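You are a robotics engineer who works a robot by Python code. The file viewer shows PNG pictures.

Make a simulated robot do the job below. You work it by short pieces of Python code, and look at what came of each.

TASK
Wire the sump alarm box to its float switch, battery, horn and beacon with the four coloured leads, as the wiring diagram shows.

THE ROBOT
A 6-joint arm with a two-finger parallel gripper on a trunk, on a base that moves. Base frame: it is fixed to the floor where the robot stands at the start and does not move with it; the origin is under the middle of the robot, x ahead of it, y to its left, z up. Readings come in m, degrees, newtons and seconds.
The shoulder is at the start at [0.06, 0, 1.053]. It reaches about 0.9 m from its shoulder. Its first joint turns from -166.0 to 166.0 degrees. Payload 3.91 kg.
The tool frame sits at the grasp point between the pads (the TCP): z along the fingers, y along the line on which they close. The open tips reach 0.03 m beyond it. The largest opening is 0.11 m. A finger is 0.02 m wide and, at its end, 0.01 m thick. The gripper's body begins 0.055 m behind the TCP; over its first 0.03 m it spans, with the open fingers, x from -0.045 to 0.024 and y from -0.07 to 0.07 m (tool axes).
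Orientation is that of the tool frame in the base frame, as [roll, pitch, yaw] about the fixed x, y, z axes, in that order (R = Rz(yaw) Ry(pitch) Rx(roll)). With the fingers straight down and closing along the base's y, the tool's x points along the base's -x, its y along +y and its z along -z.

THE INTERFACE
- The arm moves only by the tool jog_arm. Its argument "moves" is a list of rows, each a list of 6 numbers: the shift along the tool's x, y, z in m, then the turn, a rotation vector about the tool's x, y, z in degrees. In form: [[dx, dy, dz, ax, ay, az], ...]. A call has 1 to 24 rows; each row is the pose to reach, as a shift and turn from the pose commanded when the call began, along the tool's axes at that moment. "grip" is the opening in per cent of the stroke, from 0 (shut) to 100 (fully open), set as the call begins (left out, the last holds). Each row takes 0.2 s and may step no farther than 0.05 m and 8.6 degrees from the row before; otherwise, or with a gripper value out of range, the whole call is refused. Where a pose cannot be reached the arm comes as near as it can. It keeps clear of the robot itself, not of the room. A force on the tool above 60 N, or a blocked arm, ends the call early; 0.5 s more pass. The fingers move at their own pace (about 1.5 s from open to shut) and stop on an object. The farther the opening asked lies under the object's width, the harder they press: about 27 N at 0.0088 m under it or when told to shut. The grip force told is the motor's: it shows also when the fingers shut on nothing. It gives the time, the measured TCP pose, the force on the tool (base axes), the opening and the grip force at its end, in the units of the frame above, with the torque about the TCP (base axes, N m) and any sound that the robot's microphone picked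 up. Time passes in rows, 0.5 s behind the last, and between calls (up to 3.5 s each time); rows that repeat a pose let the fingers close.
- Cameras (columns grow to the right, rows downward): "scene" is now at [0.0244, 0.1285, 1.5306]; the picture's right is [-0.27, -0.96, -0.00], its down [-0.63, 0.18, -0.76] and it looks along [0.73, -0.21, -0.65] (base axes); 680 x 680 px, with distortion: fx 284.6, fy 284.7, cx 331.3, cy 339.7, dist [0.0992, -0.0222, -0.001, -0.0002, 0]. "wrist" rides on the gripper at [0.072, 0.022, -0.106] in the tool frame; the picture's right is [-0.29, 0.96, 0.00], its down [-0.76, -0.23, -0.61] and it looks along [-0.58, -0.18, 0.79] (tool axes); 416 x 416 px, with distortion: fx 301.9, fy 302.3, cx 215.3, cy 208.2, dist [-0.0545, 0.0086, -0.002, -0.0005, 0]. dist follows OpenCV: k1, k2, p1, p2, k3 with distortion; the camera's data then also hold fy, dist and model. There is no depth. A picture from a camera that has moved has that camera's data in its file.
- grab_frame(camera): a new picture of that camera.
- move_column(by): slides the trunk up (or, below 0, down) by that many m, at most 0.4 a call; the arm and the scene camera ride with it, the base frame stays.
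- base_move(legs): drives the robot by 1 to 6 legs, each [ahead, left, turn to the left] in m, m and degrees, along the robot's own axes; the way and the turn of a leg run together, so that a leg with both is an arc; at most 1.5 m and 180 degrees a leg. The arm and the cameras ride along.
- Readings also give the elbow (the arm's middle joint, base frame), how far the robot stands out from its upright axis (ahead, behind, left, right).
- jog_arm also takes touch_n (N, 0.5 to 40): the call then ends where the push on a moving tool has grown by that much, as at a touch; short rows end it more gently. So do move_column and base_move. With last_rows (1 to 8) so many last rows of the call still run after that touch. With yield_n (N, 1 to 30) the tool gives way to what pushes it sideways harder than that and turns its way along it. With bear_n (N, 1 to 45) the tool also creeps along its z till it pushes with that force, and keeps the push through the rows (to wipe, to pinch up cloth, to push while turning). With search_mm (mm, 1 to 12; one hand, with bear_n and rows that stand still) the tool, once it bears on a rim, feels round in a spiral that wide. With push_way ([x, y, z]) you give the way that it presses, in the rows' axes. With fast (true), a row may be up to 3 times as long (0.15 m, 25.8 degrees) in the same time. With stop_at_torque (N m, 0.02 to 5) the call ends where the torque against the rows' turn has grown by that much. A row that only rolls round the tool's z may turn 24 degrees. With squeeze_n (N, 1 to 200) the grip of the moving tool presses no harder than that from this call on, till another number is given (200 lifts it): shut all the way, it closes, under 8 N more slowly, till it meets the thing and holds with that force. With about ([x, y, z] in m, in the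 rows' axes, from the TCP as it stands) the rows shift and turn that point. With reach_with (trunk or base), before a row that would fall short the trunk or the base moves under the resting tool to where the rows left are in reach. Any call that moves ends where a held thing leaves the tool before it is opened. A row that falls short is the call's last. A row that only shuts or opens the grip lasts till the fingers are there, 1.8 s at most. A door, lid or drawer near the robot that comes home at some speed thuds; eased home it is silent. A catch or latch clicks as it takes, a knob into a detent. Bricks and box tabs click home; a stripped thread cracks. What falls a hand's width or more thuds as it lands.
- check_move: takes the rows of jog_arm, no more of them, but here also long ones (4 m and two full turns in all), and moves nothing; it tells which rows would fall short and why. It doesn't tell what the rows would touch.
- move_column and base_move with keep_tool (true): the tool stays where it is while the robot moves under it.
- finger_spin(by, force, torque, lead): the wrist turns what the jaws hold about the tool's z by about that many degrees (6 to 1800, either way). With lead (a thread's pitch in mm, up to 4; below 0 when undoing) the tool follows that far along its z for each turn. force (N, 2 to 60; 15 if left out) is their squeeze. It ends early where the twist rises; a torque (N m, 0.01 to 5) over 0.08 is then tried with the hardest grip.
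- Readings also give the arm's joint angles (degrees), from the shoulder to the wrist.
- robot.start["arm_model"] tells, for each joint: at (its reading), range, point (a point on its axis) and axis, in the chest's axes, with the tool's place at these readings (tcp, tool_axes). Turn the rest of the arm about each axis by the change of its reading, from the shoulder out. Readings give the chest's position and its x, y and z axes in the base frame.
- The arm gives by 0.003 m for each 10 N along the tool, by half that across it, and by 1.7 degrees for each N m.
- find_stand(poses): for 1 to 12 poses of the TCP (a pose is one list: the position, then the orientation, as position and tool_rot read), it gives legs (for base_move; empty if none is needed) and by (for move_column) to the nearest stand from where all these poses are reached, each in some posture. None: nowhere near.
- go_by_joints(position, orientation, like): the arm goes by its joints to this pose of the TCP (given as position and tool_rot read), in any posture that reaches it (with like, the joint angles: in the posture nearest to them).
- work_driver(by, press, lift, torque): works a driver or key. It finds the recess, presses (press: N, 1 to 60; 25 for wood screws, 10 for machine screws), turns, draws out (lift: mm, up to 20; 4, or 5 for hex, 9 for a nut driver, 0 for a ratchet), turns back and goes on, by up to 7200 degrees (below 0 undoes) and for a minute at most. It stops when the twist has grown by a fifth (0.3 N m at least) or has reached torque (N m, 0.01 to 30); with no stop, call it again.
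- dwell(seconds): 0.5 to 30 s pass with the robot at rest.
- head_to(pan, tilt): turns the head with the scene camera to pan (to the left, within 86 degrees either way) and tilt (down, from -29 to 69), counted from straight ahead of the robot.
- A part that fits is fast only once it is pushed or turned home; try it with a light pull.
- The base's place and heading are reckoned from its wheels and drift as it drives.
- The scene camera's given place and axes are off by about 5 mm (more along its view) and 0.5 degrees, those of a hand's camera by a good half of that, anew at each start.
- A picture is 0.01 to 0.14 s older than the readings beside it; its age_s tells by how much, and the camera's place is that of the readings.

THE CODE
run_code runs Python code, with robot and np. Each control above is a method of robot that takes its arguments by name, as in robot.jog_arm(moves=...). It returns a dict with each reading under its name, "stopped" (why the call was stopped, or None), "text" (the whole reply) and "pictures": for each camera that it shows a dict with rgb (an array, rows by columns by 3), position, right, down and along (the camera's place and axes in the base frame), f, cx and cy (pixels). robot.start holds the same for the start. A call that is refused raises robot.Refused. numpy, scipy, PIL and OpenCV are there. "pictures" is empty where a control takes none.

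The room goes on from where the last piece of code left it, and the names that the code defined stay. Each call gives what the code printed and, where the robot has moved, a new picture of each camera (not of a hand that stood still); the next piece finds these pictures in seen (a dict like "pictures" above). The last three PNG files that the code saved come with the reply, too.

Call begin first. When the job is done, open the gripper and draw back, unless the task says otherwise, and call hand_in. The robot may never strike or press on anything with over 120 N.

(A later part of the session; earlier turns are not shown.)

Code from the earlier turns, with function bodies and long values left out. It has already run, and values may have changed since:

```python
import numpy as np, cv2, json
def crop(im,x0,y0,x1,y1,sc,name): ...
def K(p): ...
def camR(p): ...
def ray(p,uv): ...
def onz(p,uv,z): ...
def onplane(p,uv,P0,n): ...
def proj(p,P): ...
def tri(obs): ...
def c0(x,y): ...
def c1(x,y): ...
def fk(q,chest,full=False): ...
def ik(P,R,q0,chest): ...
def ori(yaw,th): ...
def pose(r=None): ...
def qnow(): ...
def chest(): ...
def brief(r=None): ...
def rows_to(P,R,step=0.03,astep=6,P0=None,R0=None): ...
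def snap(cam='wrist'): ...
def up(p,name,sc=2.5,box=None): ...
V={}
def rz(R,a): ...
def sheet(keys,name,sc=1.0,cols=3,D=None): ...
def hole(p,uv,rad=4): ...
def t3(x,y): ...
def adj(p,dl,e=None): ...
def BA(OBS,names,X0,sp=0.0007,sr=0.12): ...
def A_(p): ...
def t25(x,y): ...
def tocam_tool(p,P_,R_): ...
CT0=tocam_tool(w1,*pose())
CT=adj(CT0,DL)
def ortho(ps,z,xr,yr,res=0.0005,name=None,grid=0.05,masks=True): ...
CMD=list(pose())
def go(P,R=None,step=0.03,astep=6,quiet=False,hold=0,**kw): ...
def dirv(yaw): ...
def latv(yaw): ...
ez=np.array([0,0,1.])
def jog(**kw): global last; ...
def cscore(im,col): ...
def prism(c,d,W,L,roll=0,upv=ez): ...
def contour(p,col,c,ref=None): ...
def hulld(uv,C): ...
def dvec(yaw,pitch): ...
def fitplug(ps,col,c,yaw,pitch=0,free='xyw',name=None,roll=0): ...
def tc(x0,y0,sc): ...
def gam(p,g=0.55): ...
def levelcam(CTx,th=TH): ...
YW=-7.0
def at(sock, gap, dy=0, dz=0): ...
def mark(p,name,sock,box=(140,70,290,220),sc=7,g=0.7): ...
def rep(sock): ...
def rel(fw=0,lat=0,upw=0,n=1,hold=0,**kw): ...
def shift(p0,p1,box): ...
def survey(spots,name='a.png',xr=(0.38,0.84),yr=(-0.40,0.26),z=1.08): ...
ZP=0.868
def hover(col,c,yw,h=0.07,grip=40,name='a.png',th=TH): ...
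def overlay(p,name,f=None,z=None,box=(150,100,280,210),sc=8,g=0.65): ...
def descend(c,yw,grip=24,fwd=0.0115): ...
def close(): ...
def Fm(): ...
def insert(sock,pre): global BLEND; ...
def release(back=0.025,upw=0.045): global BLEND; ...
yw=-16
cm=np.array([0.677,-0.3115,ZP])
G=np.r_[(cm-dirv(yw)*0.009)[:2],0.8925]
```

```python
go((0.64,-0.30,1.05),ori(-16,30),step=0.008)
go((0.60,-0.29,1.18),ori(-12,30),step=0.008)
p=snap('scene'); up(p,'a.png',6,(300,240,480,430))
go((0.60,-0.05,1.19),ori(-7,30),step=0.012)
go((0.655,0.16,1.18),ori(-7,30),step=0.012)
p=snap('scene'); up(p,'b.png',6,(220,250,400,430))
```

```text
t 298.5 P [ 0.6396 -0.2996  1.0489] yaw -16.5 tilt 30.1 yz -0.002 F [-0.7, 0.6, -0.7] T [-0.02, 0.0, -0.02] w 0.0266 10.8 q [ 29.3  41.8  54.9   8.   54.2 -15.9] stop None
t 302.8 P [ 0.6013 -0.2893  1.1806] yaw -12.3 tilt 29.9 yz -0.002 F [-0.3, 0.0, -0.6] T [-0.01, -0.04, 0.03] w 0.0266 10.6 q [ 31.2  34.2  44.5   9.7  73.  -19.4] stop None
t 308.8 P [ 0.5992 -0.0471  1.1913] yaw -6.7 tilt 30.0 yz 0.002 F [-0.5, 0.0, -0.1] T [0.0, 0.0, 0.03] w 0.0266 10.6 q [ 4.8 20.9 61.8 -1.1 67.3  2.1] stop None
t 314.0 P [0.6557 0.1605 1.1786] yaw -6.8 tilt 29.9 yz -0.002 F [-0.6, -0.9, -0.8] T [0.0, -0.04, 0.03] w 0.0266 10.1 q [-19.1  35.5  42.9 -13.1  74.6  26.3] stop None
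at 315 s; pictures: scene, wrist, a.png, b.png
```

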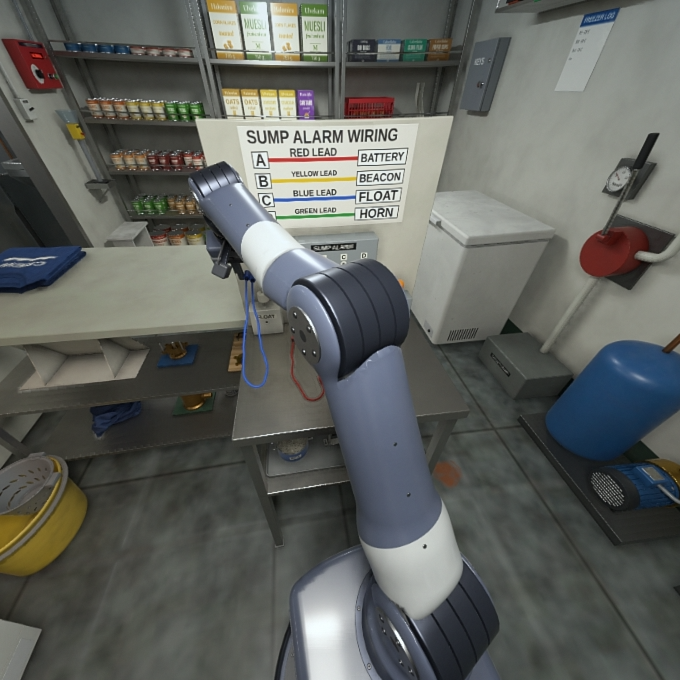

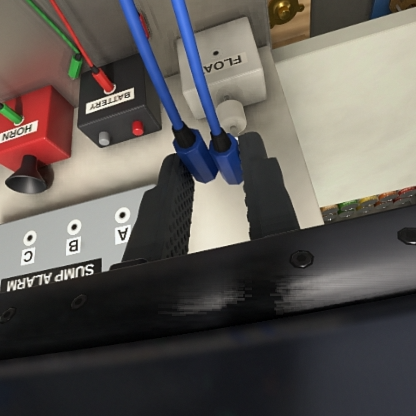

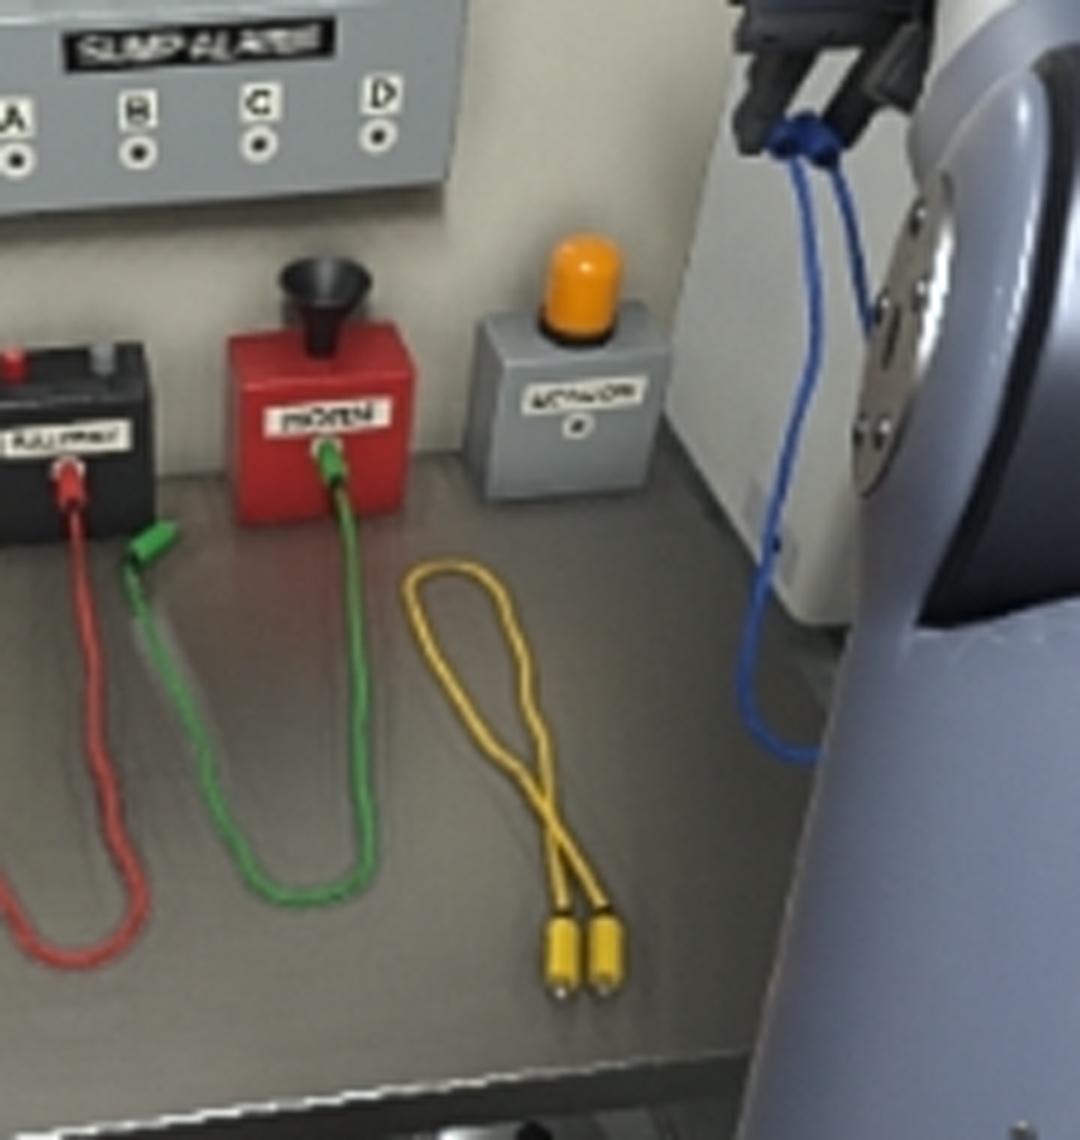

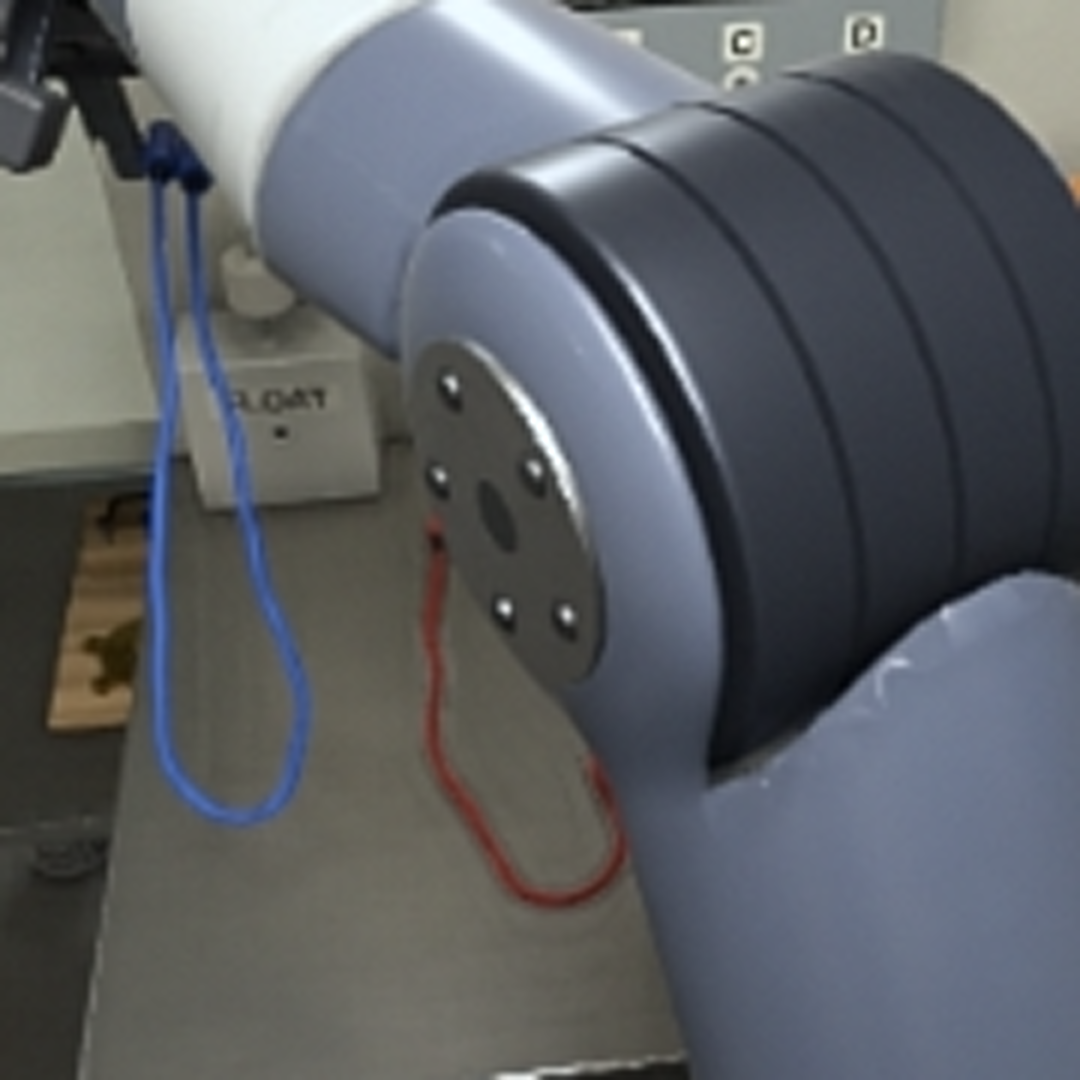

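```python
go((0.68,0.150,1.06),ori(-7,30),step=0.008)
go((0.715,0.143,0.96),ori(-7,30),step=0.008)
go((0.753,0.137,0.902),ori(-7,30),step=0.006)
go((0.753,0.137,0.8925),ori(-7,30),step=0.0015,touch_n=4)
jog(moves=[[0]*6]*4,grip=45,squeeze_n=200); brief()
go((0.72,0.14,0.96),ori(-7,18),step=0.015,grip=45); jog(moves=[[0]*6]*2,grip=90); V['b4']=snap()
go((0.66,0.145,0.96),ori(-7,10),step=0.02); V['b5']=snap()
ortho([A_(V['b4']),A_(V['b5'])],0.866,(0.58,0.83),(0.02,0.24),res=0.00025,name='a.png',grid=0.02,masks=False);
```

```text
t 320.4 P [0.6788 0.1491 1.0585] yaw -6.7 tilt 30.0 yz -0.000 F [-0.8, 0.2, 0.6] T [0.0, 0.01, 0.01] w 0.0266 10.4 q [-17.3  39.9  56.2 -14.1  56.9  29. ] stop None
t 323.8 P [0.7152 0.1423 0.9593] yaw -7.3 tilt 29.9 yz -0.003 F [-0.2, 0.0, -0.3] T [0.01, -0.03, -0.02] w 0.0266 9.8 q [-15.5  50.2  56.1 -15.5  46.8  30.7] stop None
t 326.9 P [0.7536 0.1357 0.9017] yaw -7.2 tilt 29.9 yz -0.002 F [-0.1, -0.2, -0.7] T [-0.01, -0.02, 0.03] w 0.0266 9.6 q [-14.1  59.7  48.4 -15.1  44.6  29.5] stop None
t 328.9 P [0.7536 0.1371 0.8936] yaw -7.3 tilt 29.9 yz -0.003 F [0.4, -0.3, -0.8] T [-0.02, -0.05, -0.03] w 0.0266 9.8 q [-14.2  60.4  48.7 -15.4  43.8  30. ] stop None
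t 330.6 P [0.7538 0.1368 0.8935] yaw -7.0 tilt 30.1 yz -0.005 F [-0.8, 0.0, -0.7] T [0.0, 0.01, 0.0] w 0.05 0.0 q [-14.2  60.4  48.9 -15.5  43.4  29.8] stop None
t 332.1 P [0.7199 0.1401 0.9599] yaw -6.8 tilt 18.2 yz 0.003 F [-0.4, -0.8, -0.7] T [-0.03, -0.04, 0.0] w 0.05 0.0 q [-13.9  55.9  42.3  -6.8  64.7  22.7] stop None
t 334.5 P [0.6596 0.1458 0.9607] yaw -6.8 tilt 10.1 yz -0.002 F [0.2, -0.6, -0.4] T [0.03, 0.0, 0.0] w 0.0987 0.0 q [-14.8  50.   52.   -4.   68.7  22.8] stop None
at 334 s; pictures: scene, wrist, a.png
```

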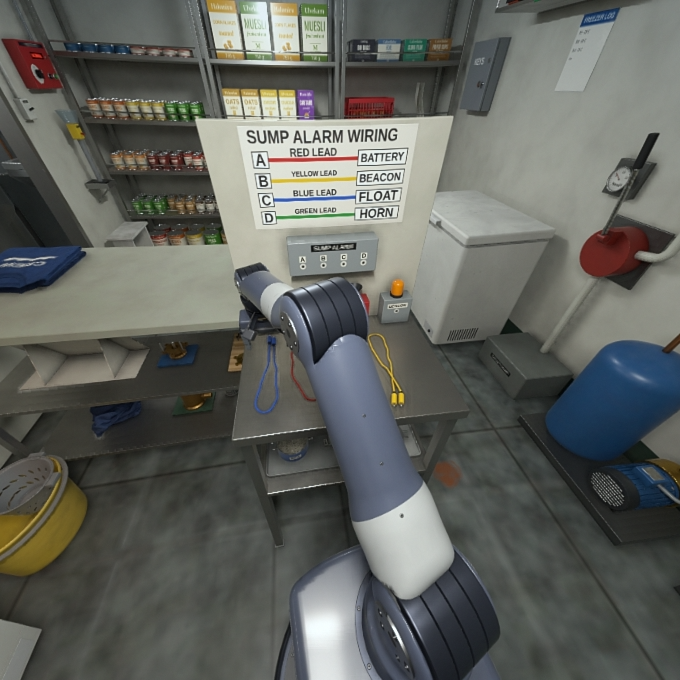

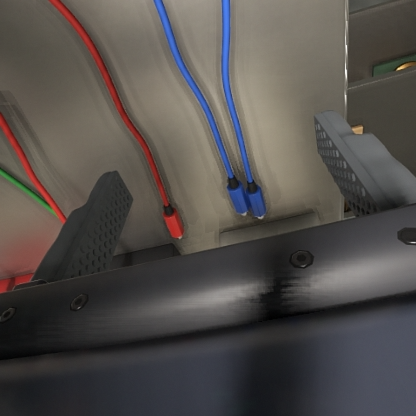

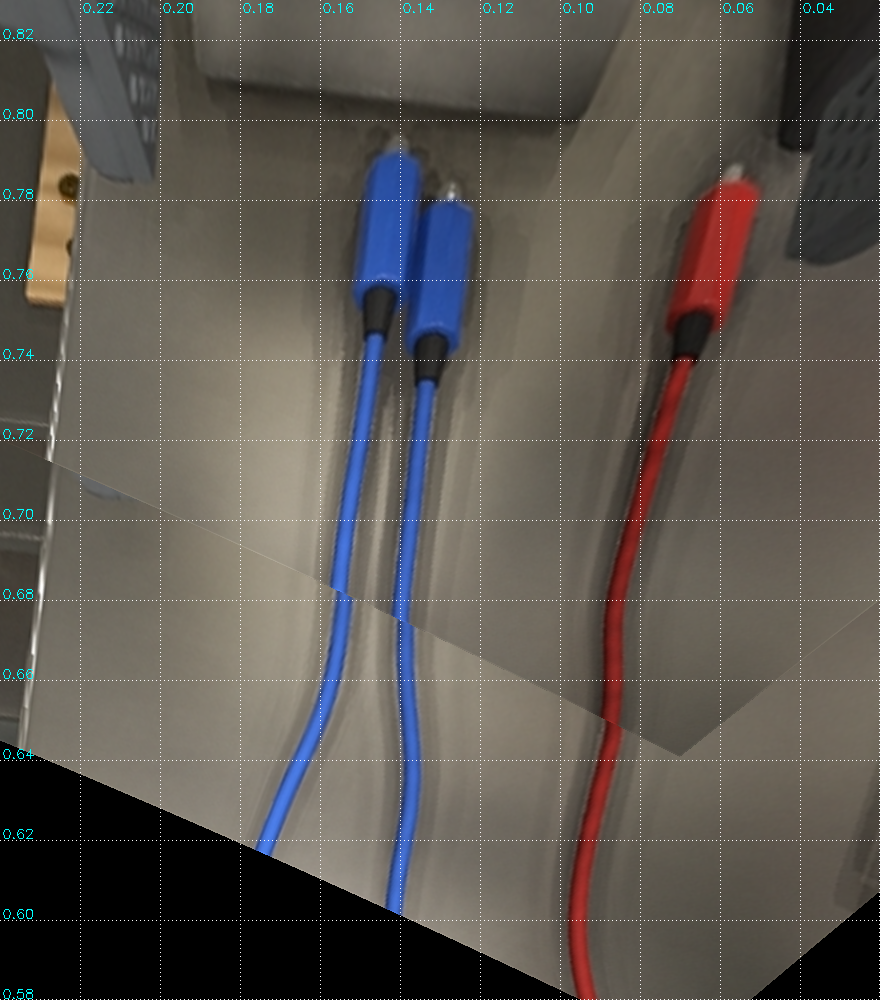

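```python
go((0.60,0.08,1.06),ori(-7,5))
go((0.48,-0.17,1.00),ori(-7,0),grip=100,step=0.04); V['y0']=snap()
ortho([A_(V['y0'])],0.867,(0.38,0.60),(-0.28,-0.06),res=0.00025,name='a.png',grid=0.02,masks=False);
q=qnow()
for yw,th,z in [(-50,0,1.0),(-90,10,1.0),(-130,20,1.0),(-160,30,1.0),(-188,30,1.0),(-188,30,0.89),(-193,30,0.89)]:
    q,e=ik(np.array([0.445,-0.175,z]),ori(yw,th),q,chest()); print(yw,th,q.round(),round(e,4))
```

```text
t 336.3 P [0.6006 0.0788 1.0614] yaw -6.8 tilt 5.1 yz -0.002 F [0.0, -0.5, 0.0] T [0.0, 0.01, 0.02] w 0.0987 0.1 q [-8.7 36.8 56.3 -1.5 82.1 15.7] stop None
t 338.5 P [ 0.4781 -0.1681  0.9985] yaw -7.2 tilt 0.0 yz -0.002 F [-0.7, 0.0, 0.1] T [-0.01, -0.02, 0.01] w 0.1101 0.0 q [ 22.1  27.5  81.4  -0.1  71.1 -14.8] stop None
-50 0 [24. 24. 87.  0. 69. 26.] 0.0
-90 10 [ 20.  22.  90. -10.  65.  74.] 0.0
-130 20 [ 16.  28.  83. -19.  78. 120.] 0.0
-160 30 [ 16.  37.  72. -17.  96. 146.] 0.0
-188 30 [ 21.  40.  67.  -7. 102. 167.] 0.0
-188 30 [ 21.  48.  73.  -7.  88. 169.] 0.0
-193 30 [ 22.  49.  73.  -5.  88. 172.] 0.0004
at 339 s; pictures: scene, wrist, a.png
```

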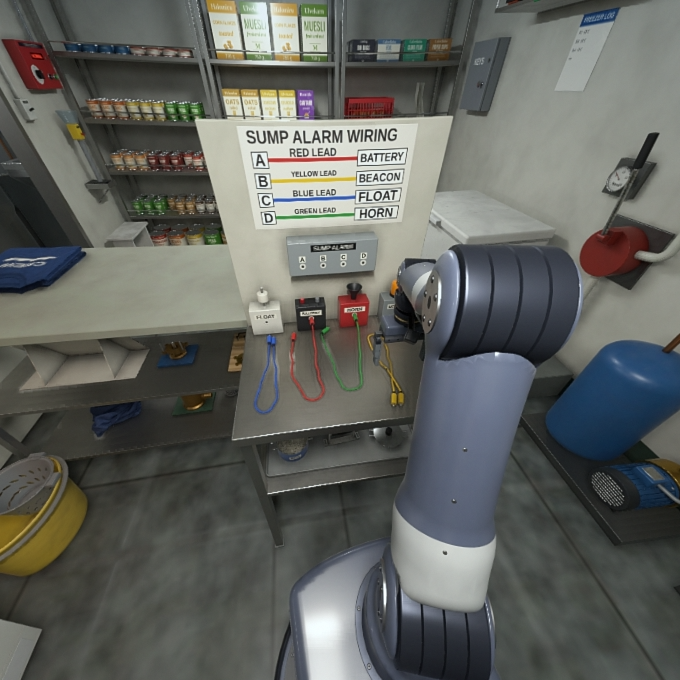

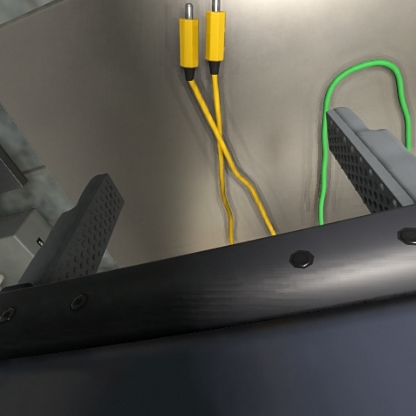

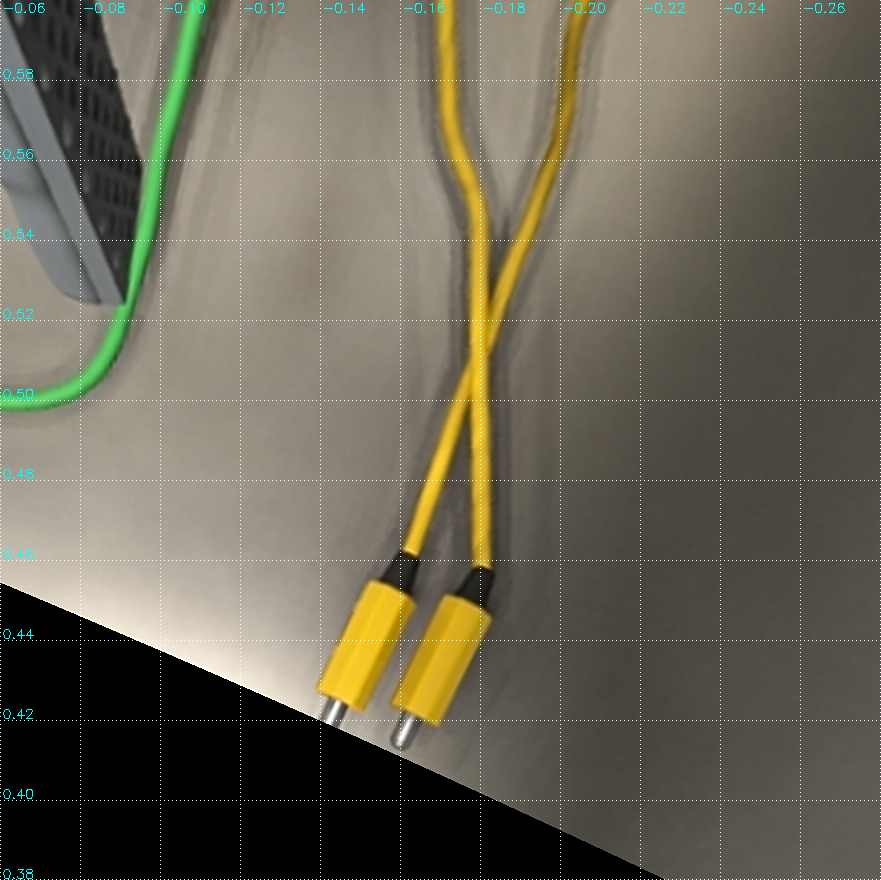

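```python
yw=-12; bt=np.array([0.460,-0.1805,0])
# lowest finger corner is about 2.5 mm ahead of the TCP at 25 deg
G=np.r_[(bt-dirv(yw)*0.0025)[:2],0.894]
go(G+ez*0.06,ori(yw,25),grip=8,step=0.02)
go(G+ez*0.016,ori(yw,25),step=0.01); V['y1']=snap()
up(gam(V['y1'],.8),'a.png',6,(120,40,300,220))
ortho([A_(V['y1'])],0.8675,(0.40,0.52),(-0.23,-0.11),res=0.00015,name='b.png',grid=0.02,masks=False);
```

```text
t 340.6 P [ 0.4596 -0.1802  0.9537] yaw -11.8 tilt 24.8 yz 0.003 F [-0.6, 0.0, -0.8] T [-0.01, -0.01, -0.03] w 0.0085 0.1 q [ 27.5  19.8 105.2  12.8  31.5 -25.1] stop None
t 342.2 P [ 0.4575 -0.1816  0.9083] yaw -12.2 tilt 25.1 yz 0.003 F [0.3, -0.2, 0.1] T [0.0, 0.02, 0.01] w 0.0085 0.1 q [ 27.6  25.1 108.1  16.9  23.3 -29.5] stop None
at 342 s; pictures: scene, wrist, a.png, b.png
```

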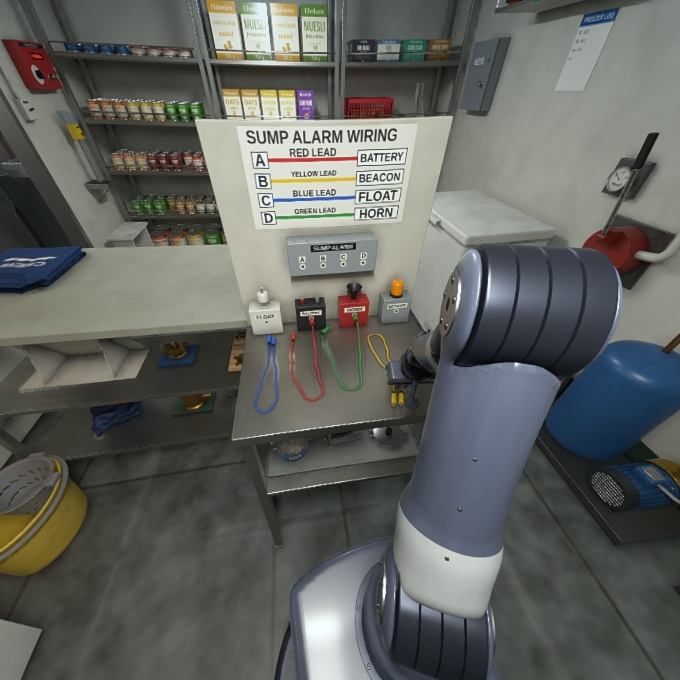

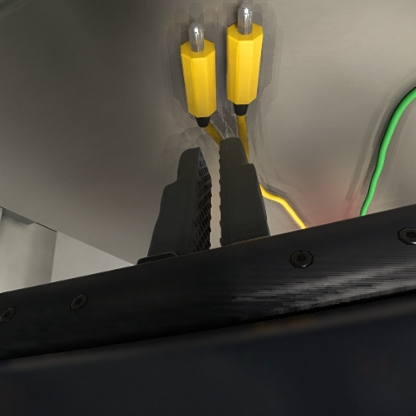

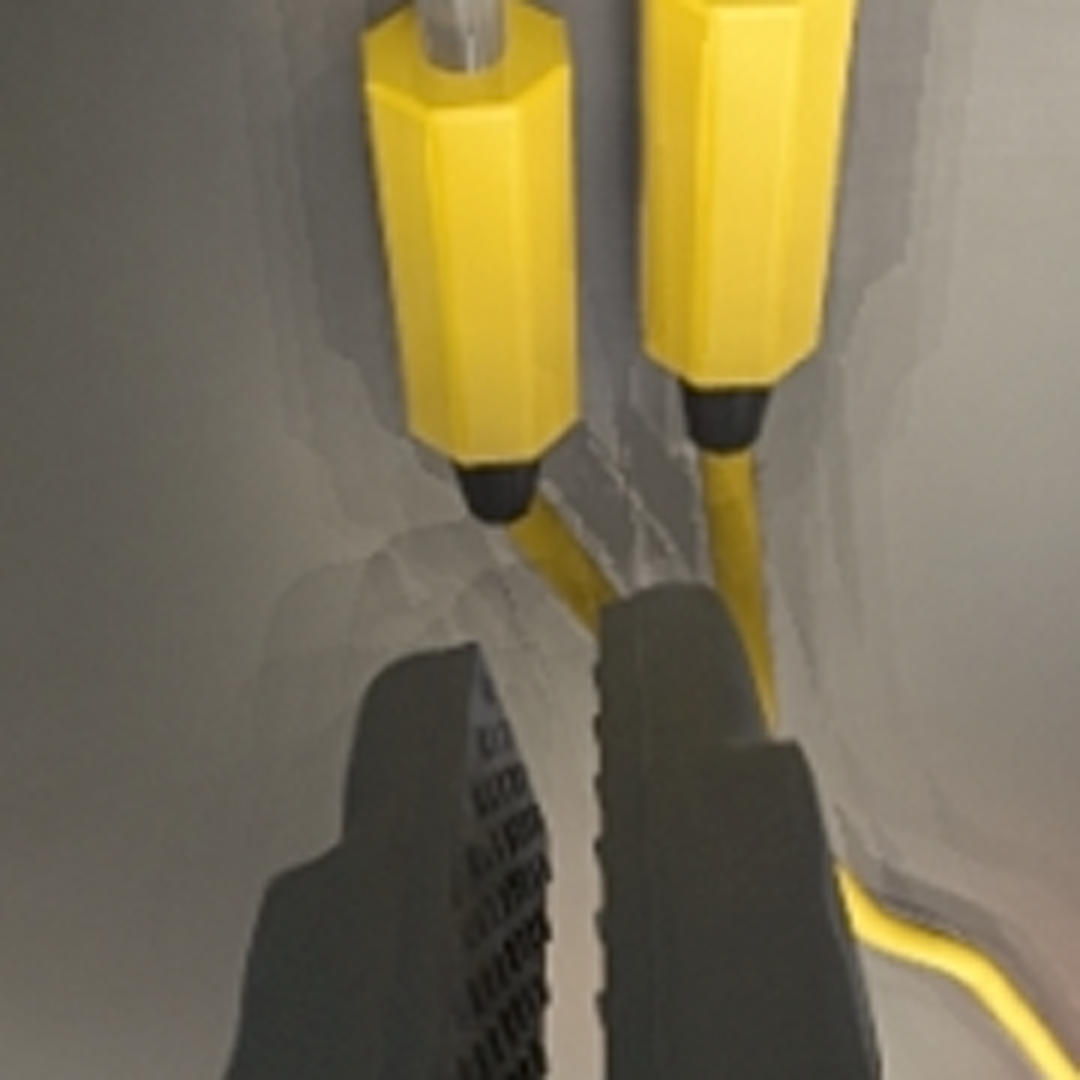

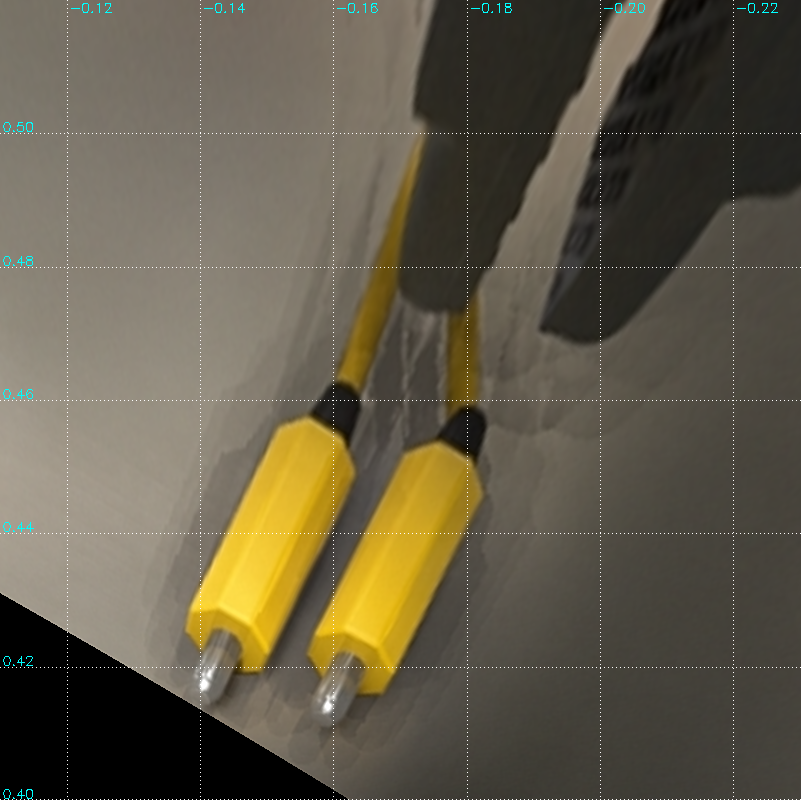

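```python
CF=dict(CT); CF['position']=np.array([0.0700,0.0218,-0.1074])
def tcp_from(p):
    R=camR(p)@camR(CT0).T; q=A_(p); return np.array(q['position'])-R@CF['position']
t=tcp_from(V['y1']); print(t,CMD[0])
want=np.array([0.4615,-0.1797,0])-dirv(yw)*0.0025
d_=np.r_[(want-t)[:2],0]; print(d_)
BLEND=0
G=np.r_[(CMD[0]+d_)[:2],0.8945]
go(G+ez*0.012); go(G,step=0.0015,touch_n=3); V['y2']=snap()
close(); V['y3']=snap(); BLEND=0.3
go(CMD[0]+ez*0.03,step=0.005); V['y4']=snap()
sheet(['y2','y3','y4'],'a.png',sc=1.6,cols=2)
```

```text
[ 0.4564 -0.179   0.9082] [ 0.4575 -0.1805  0.9095]
[ 0.0027 -0.0002  0.    ]
t 342.8 P [ 0.4593 -0.1805  0.9069] yaw -12.2 tilt 25.1 yz 0.003 F [0.2, 0.1, 0.1] T [0.02, 0.04, -0.01] w 0.0085 0.1 q [ 27.5  25.8 107.8  17.   22.9 -29.6] stop None
t 344.7 P [ 0.4602 -0.1797  0.8939] yaw -12.2 tilt 25.1 yz 0.003 F [-0.6, 1.3, 2.0] T [-0.02, 0.01, -0.02] w 0.0085 0.0 q [ 27.4  27.4 108.4  18.5  20.9 -31.1] stop None
t 346.1 P [ 0.4586 -0.1824  0.8925] yaw -12.1 tilt 25.1 yz 0.003 F [0.7, -0.5, -0.5] T [0.02, -0.02, -0.02] w 0.0033 26.4 q [ 27.5  27.5 108.4  18.7  20.8 -31.4] stop None
t 347.6 P [ 0.4582 -0.1803  0.9238] yaw -12.1 tilt 25.1 yz 0.003 F [0.4, 0.3, 0.2] T [0.02, -0.02, 0.0] w 0.0033 26.9 q [ 27.5  23.3 107.2  15.1  26.  -27.5] stop None
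at 348 s; pictures: scene, wrist, a.png
```

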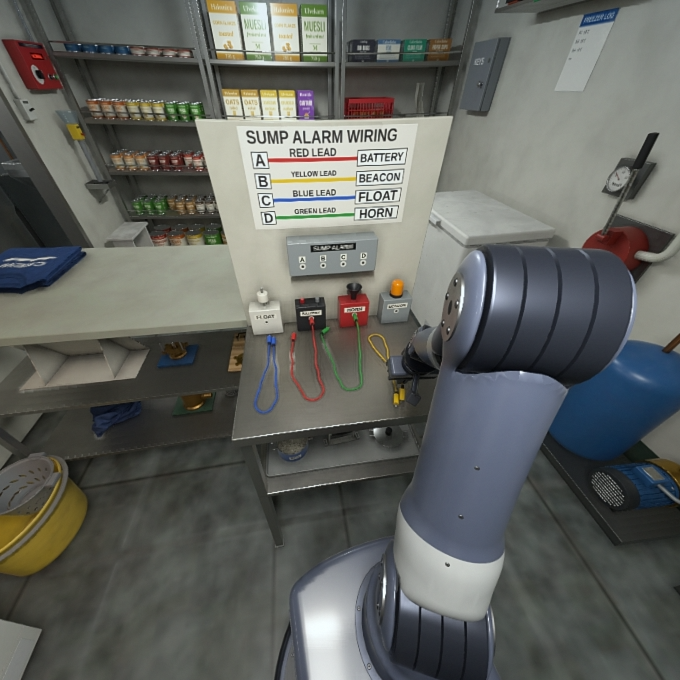

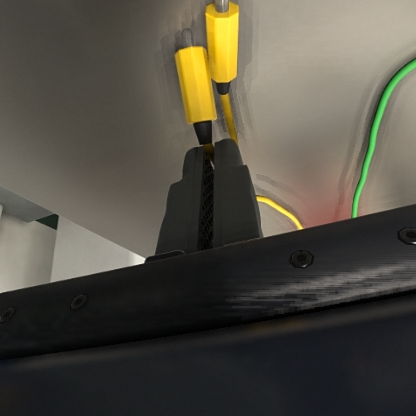

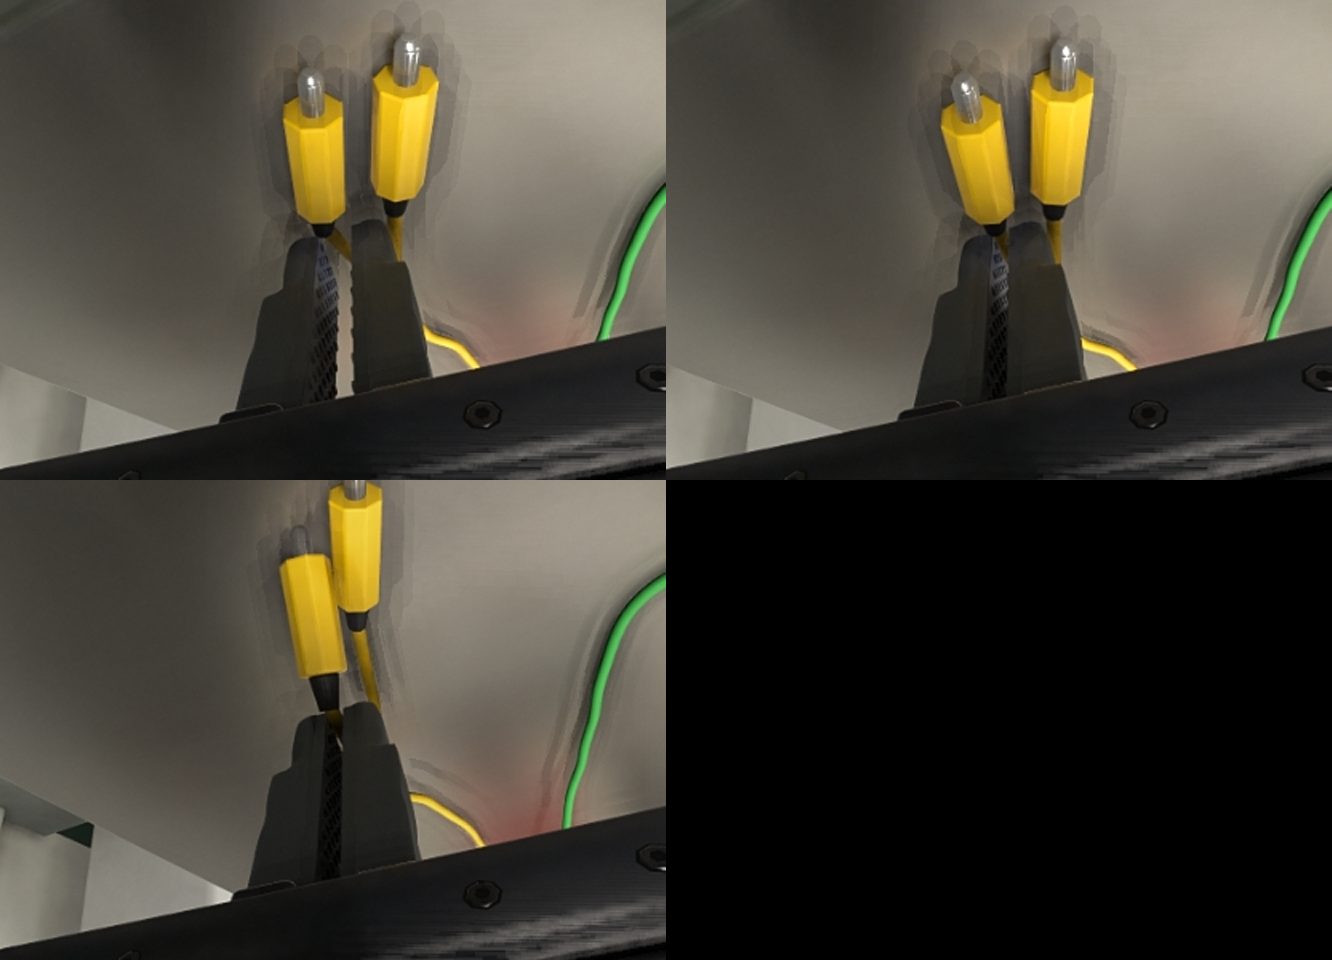

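```python
go((0.455,-0.180,0.962),step=0.005); V['y5']=snap()
go((0.455,-0.115,0.962),ori(0,25),step=0.005,astep=2); V['y6']=snap()
go((0.458,-0.115,0.930),ori(0,25),step=0.004); V['y7']=snap()
sheet(['y5','y6','y7'],'a.png',sc=1.6,cols=2)
```

```text
t 349.6 P [ 0.454  -0.1801  0.9615] yaw -12.1 tilt 25.1 yz 0.003 F [-0.5, -0.5, 0.2] T [0.0, -0.01, 0.02] w 0.0033 27.2 q [ 27.7  18.3 105.5  12.4  32.5 -24.5] stop None
t 353.4 P [ 0.4546 -0.1162  0.9604] yaw -0.1 tilt 25.0 yz -0.000 F [-0.2, 0.4, -0.6] T [0.0, 0.03, 0.01] w 0.0033 26.9 q [ 20.5  15.9 108.9  15.8  32.7 -32.2] stop None
t 356.2 P [ 0.4576 -0.1147  0.9325] yaw -0.1 tilt 25.0 yz -0.000 F [-1.3, 0.8, 4.8] T [0.0, 0.05, 0.01] w 0.0033 26.8 q [ 20.2  19.7 110.5  18.4  27.5 -34.9] stop None
at 356 s; pictures: scene, wrist, a.png
```

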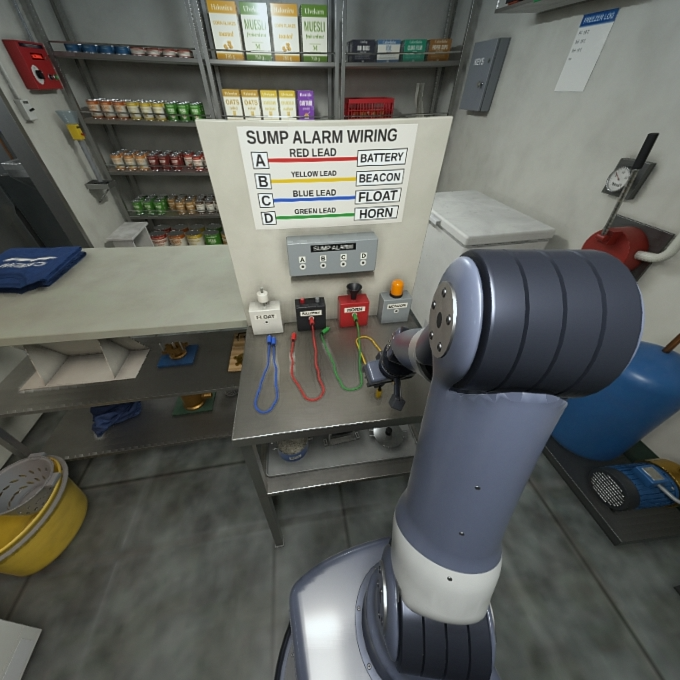

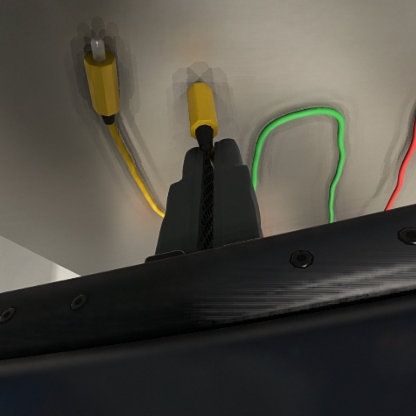

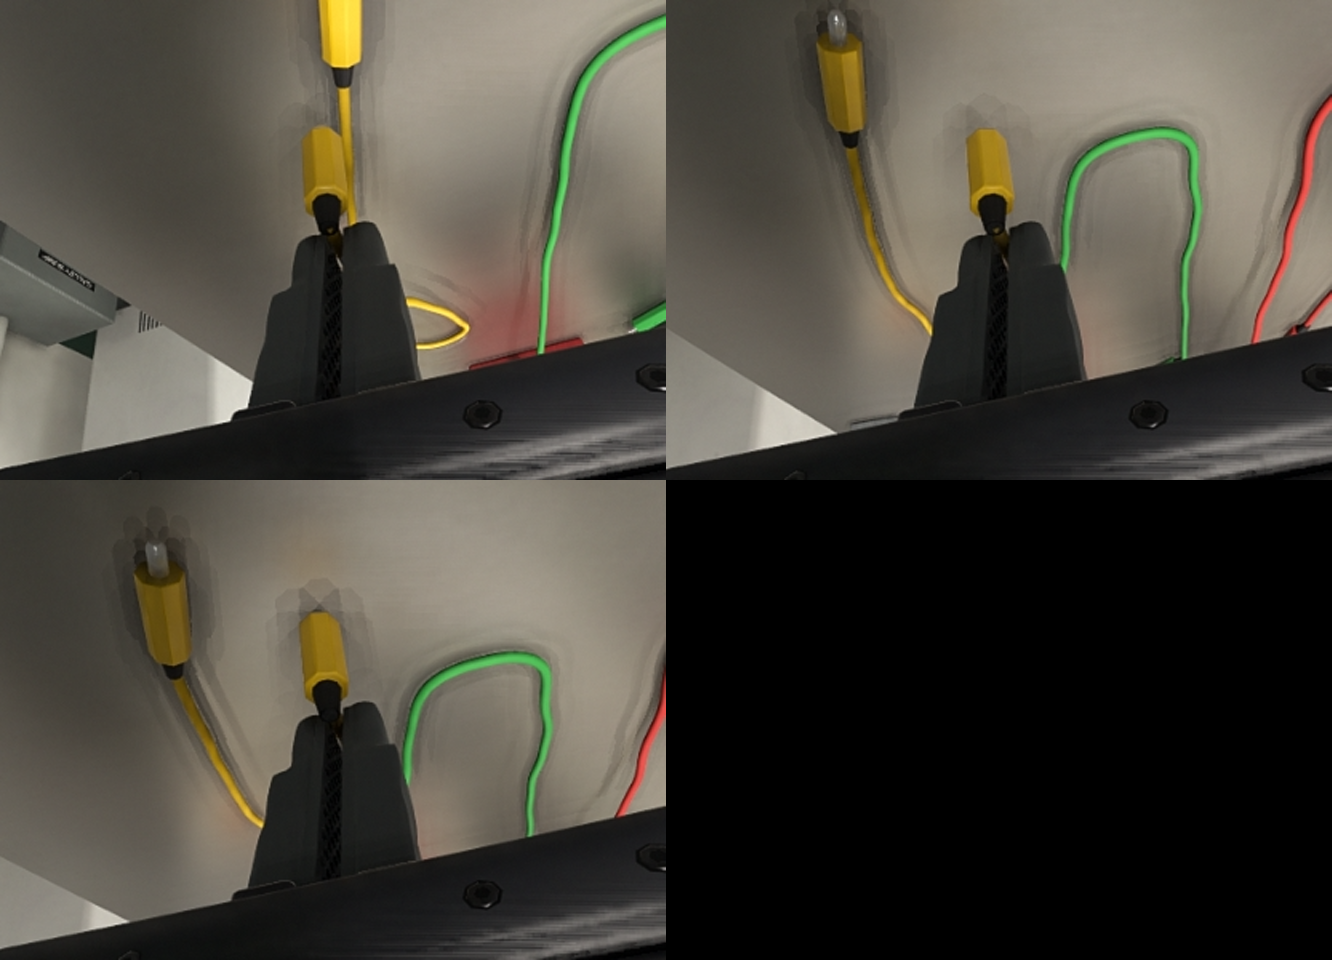

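```python
go((0.458,-0.115,0.944),ori(0,25),step=0.004)
go((0.434,-0.115,0.944),ori(0,25),step=0.004)
go((0.434,-0.115,0.936),ori(0,25),step=0.002)
for x,z in [(0.441,0.931),(0.449,0.924),(0.456,0.914),(0.461,0.904),(0.464,0.8955)]:
    r=go((x,-0.115,z),ori(0,25),step=0.003,touch_n=4)
    if r['stopped']: break
V['y8']=snap(); up(V['y8'],'a.png',3,(0,0,416,280))
```

```text
t 357.3 P [ 0.4582 -0.1145  0.9429] yaw -0.1 tilt 25.0 yz -0.000 F [0.2, 0.1, 1.1] T [0.02, 0.03, 0.02] w 0.0033 27.4 q [ 20.3  18.2 109.7  17.2  29.7 -33.5] stop None
t 359.4 P [ 0.433  -0.1136  0.9446] yaw 0.0 tilt 25.0 yz 0.002 F [0.6, 0.3, -0.4] T [-0.01, 0.03, 0.01] w 0.0033 26.9 q [ 21.6  15.1 113.5  18.5  29.3 -36. ] stop None
t 361.0 P [ 0.4335 -0.115   0.9374] yaw -0.0 tilt 24.8 yz -0.002 F [-0.5, 0.0, -0.5] T [0.0, -0.02, 0.01] w 0.0033 26.9 q [ 21.8  16.2 114.2  19.6  27.8 -37.4] stop None
t 362.2 P [ 0.4405 -0.1145  0.9332] yaw -0.0 tilt 24.9 yz -0.002 F [0.3, 0.4, 2.6] T [-0.03, 0.02, -0.01] w 0.0033 26.9 q [ 21.4  17.6 113.2  19.6  27.1 -37.1] stop None
t 363.6 P [ 0.4444 -0.1136  0.9307] yaw -0.0 tilt 25.2 yz -0.005 F [0.4, 0.1, 5.1] T [0.02, 0.03, -0.04] w 0.0033 26.6 q [ 21.   18.2 112.9  19.6  26.5 -36.9] stop stopped in row 4: the force on the tool changed by as much as was asked; the commanded pose now lies on the row's line, as far along as the tool got
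at 364 s; pictures: scene, wrist, a.png
```

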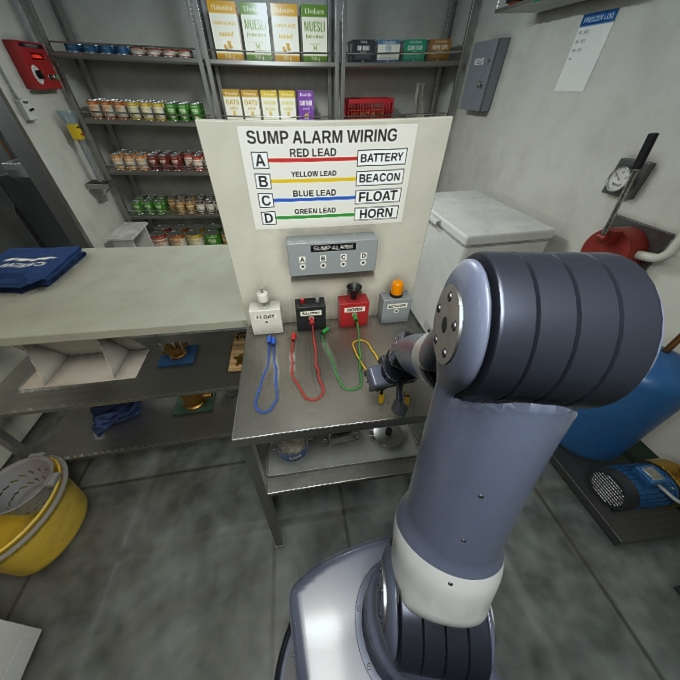

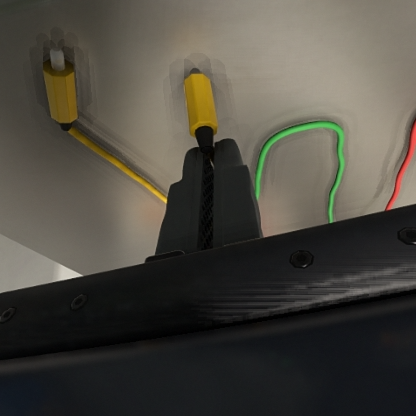

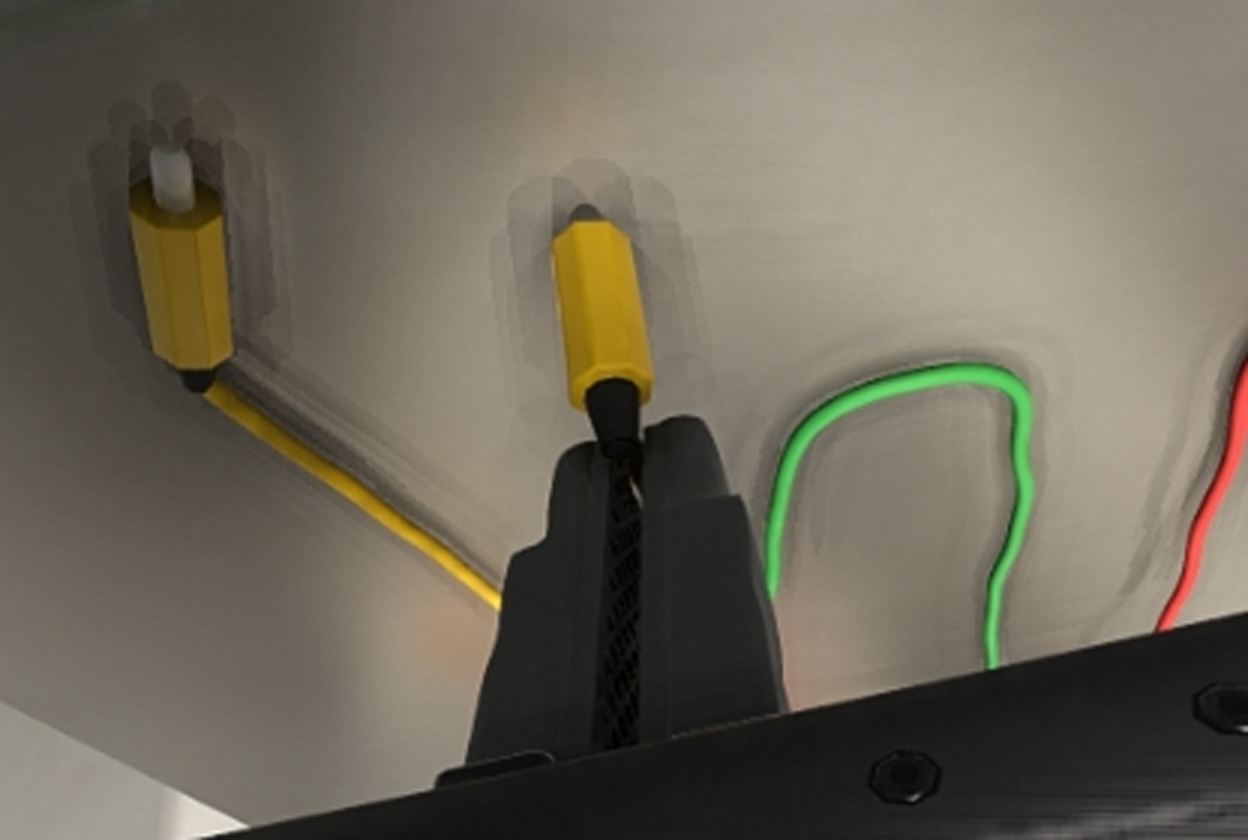

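```python
for x,z in [(0.449,0.934),(0.456,0.929),(0.464,0.9215),(0.470,0.913),(0.473,0.903),(0.474,0.8955)]:
    r=go((x,-0.115,z),ori(0,25),step=0.003,touch_n=4)
    if r['stopped']: break
if not r['stopped']:
    jog(moves=[[0]*6]*3,grip=14)
    go(CMD[0]+ez*0.06,step=0.012)
    U=survey([(0.47,-0.14),(0.60,-0.15)],xr=(0.37,0.80),yr=(-0.36,0.05),z=1.05)
```

```text
t 364.4 P [ 0.4506 -0.1159  0.9322] yaw -0.0 tilt 25.1 yz -0.005 F [0.1, 0.5, 1.8] T [-0.02, 0.02, 0.0] w 0.0033 26.7 q [ 21.   18.7 111.9  19.3  27.  -36.6] stop None
t 365.7 P [ 0.4557 -0.1168  0.9263] yaw -0.0 tilt 24.8 yz 0.003 F [-0.3, 0.0, -0.3] T [0.0, 0.04, 0.0] w 0.0033 27.5 q [ 20.7  20.2 111.   19.6  26.9 -36.5] stop None
t 366.9 P [ 0.4637 -0.1164  0.9216] yaw -0.0 tilt 24.8 yz 0.003 F [-0.3, 0.0, 0.6] T [0.01, -0.02, -0.01] w 0.0033 26.8 q [ 20.1  21.9 110.   19.7  26.  -36.1] stop None
t 368.3 P [ 0.4713 -0.1141  0.9118] yaw -0.0 tilt 24.8 yz 0.003 F [-0.8, -0.7, -0.2] T [0.0, 0.03, 0.02] w 0.0033 27.4 q [ 19.6  23.8 109.3  20.2  24.7 -36.4] stop None
t 369.7 P [ 0.4742 -0.1155  0.9024] yaw -0.0 tilt 24.8 yz 0.003 F [-0.1, 1.0, 0.1] T [0.02, 0.03, 0.0] w 0.0033 27.4 q [ 19.6  25.4 109.3  21.5  23.2 -37.8] stop None
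t 370.7 P [ 0.4735 -0.1161  0.8947] yaw -0.0 tilt 24.9 yz 0.003 F [0.2, -0.1, 0.1] T [-0.04, 0.02, -0.02] w 0.0033 27.7 q [ 19.7  26.4 109.6  22.7  22.  -39.1] stop None
t 373.3 P [ 0.4738 -0.1166  0.9537] yaw 0.0 tilt 25.3 yz 0.002 F [-0.6, -0.1, 0.5] T [-0.01, 0.02, -0.03] w 0.0152 0.0 q [ 19.7  18.8 106.6  16.1  31.5 -31.7] stop None
at 377 s; pictures: scene, wrist, a.png
```

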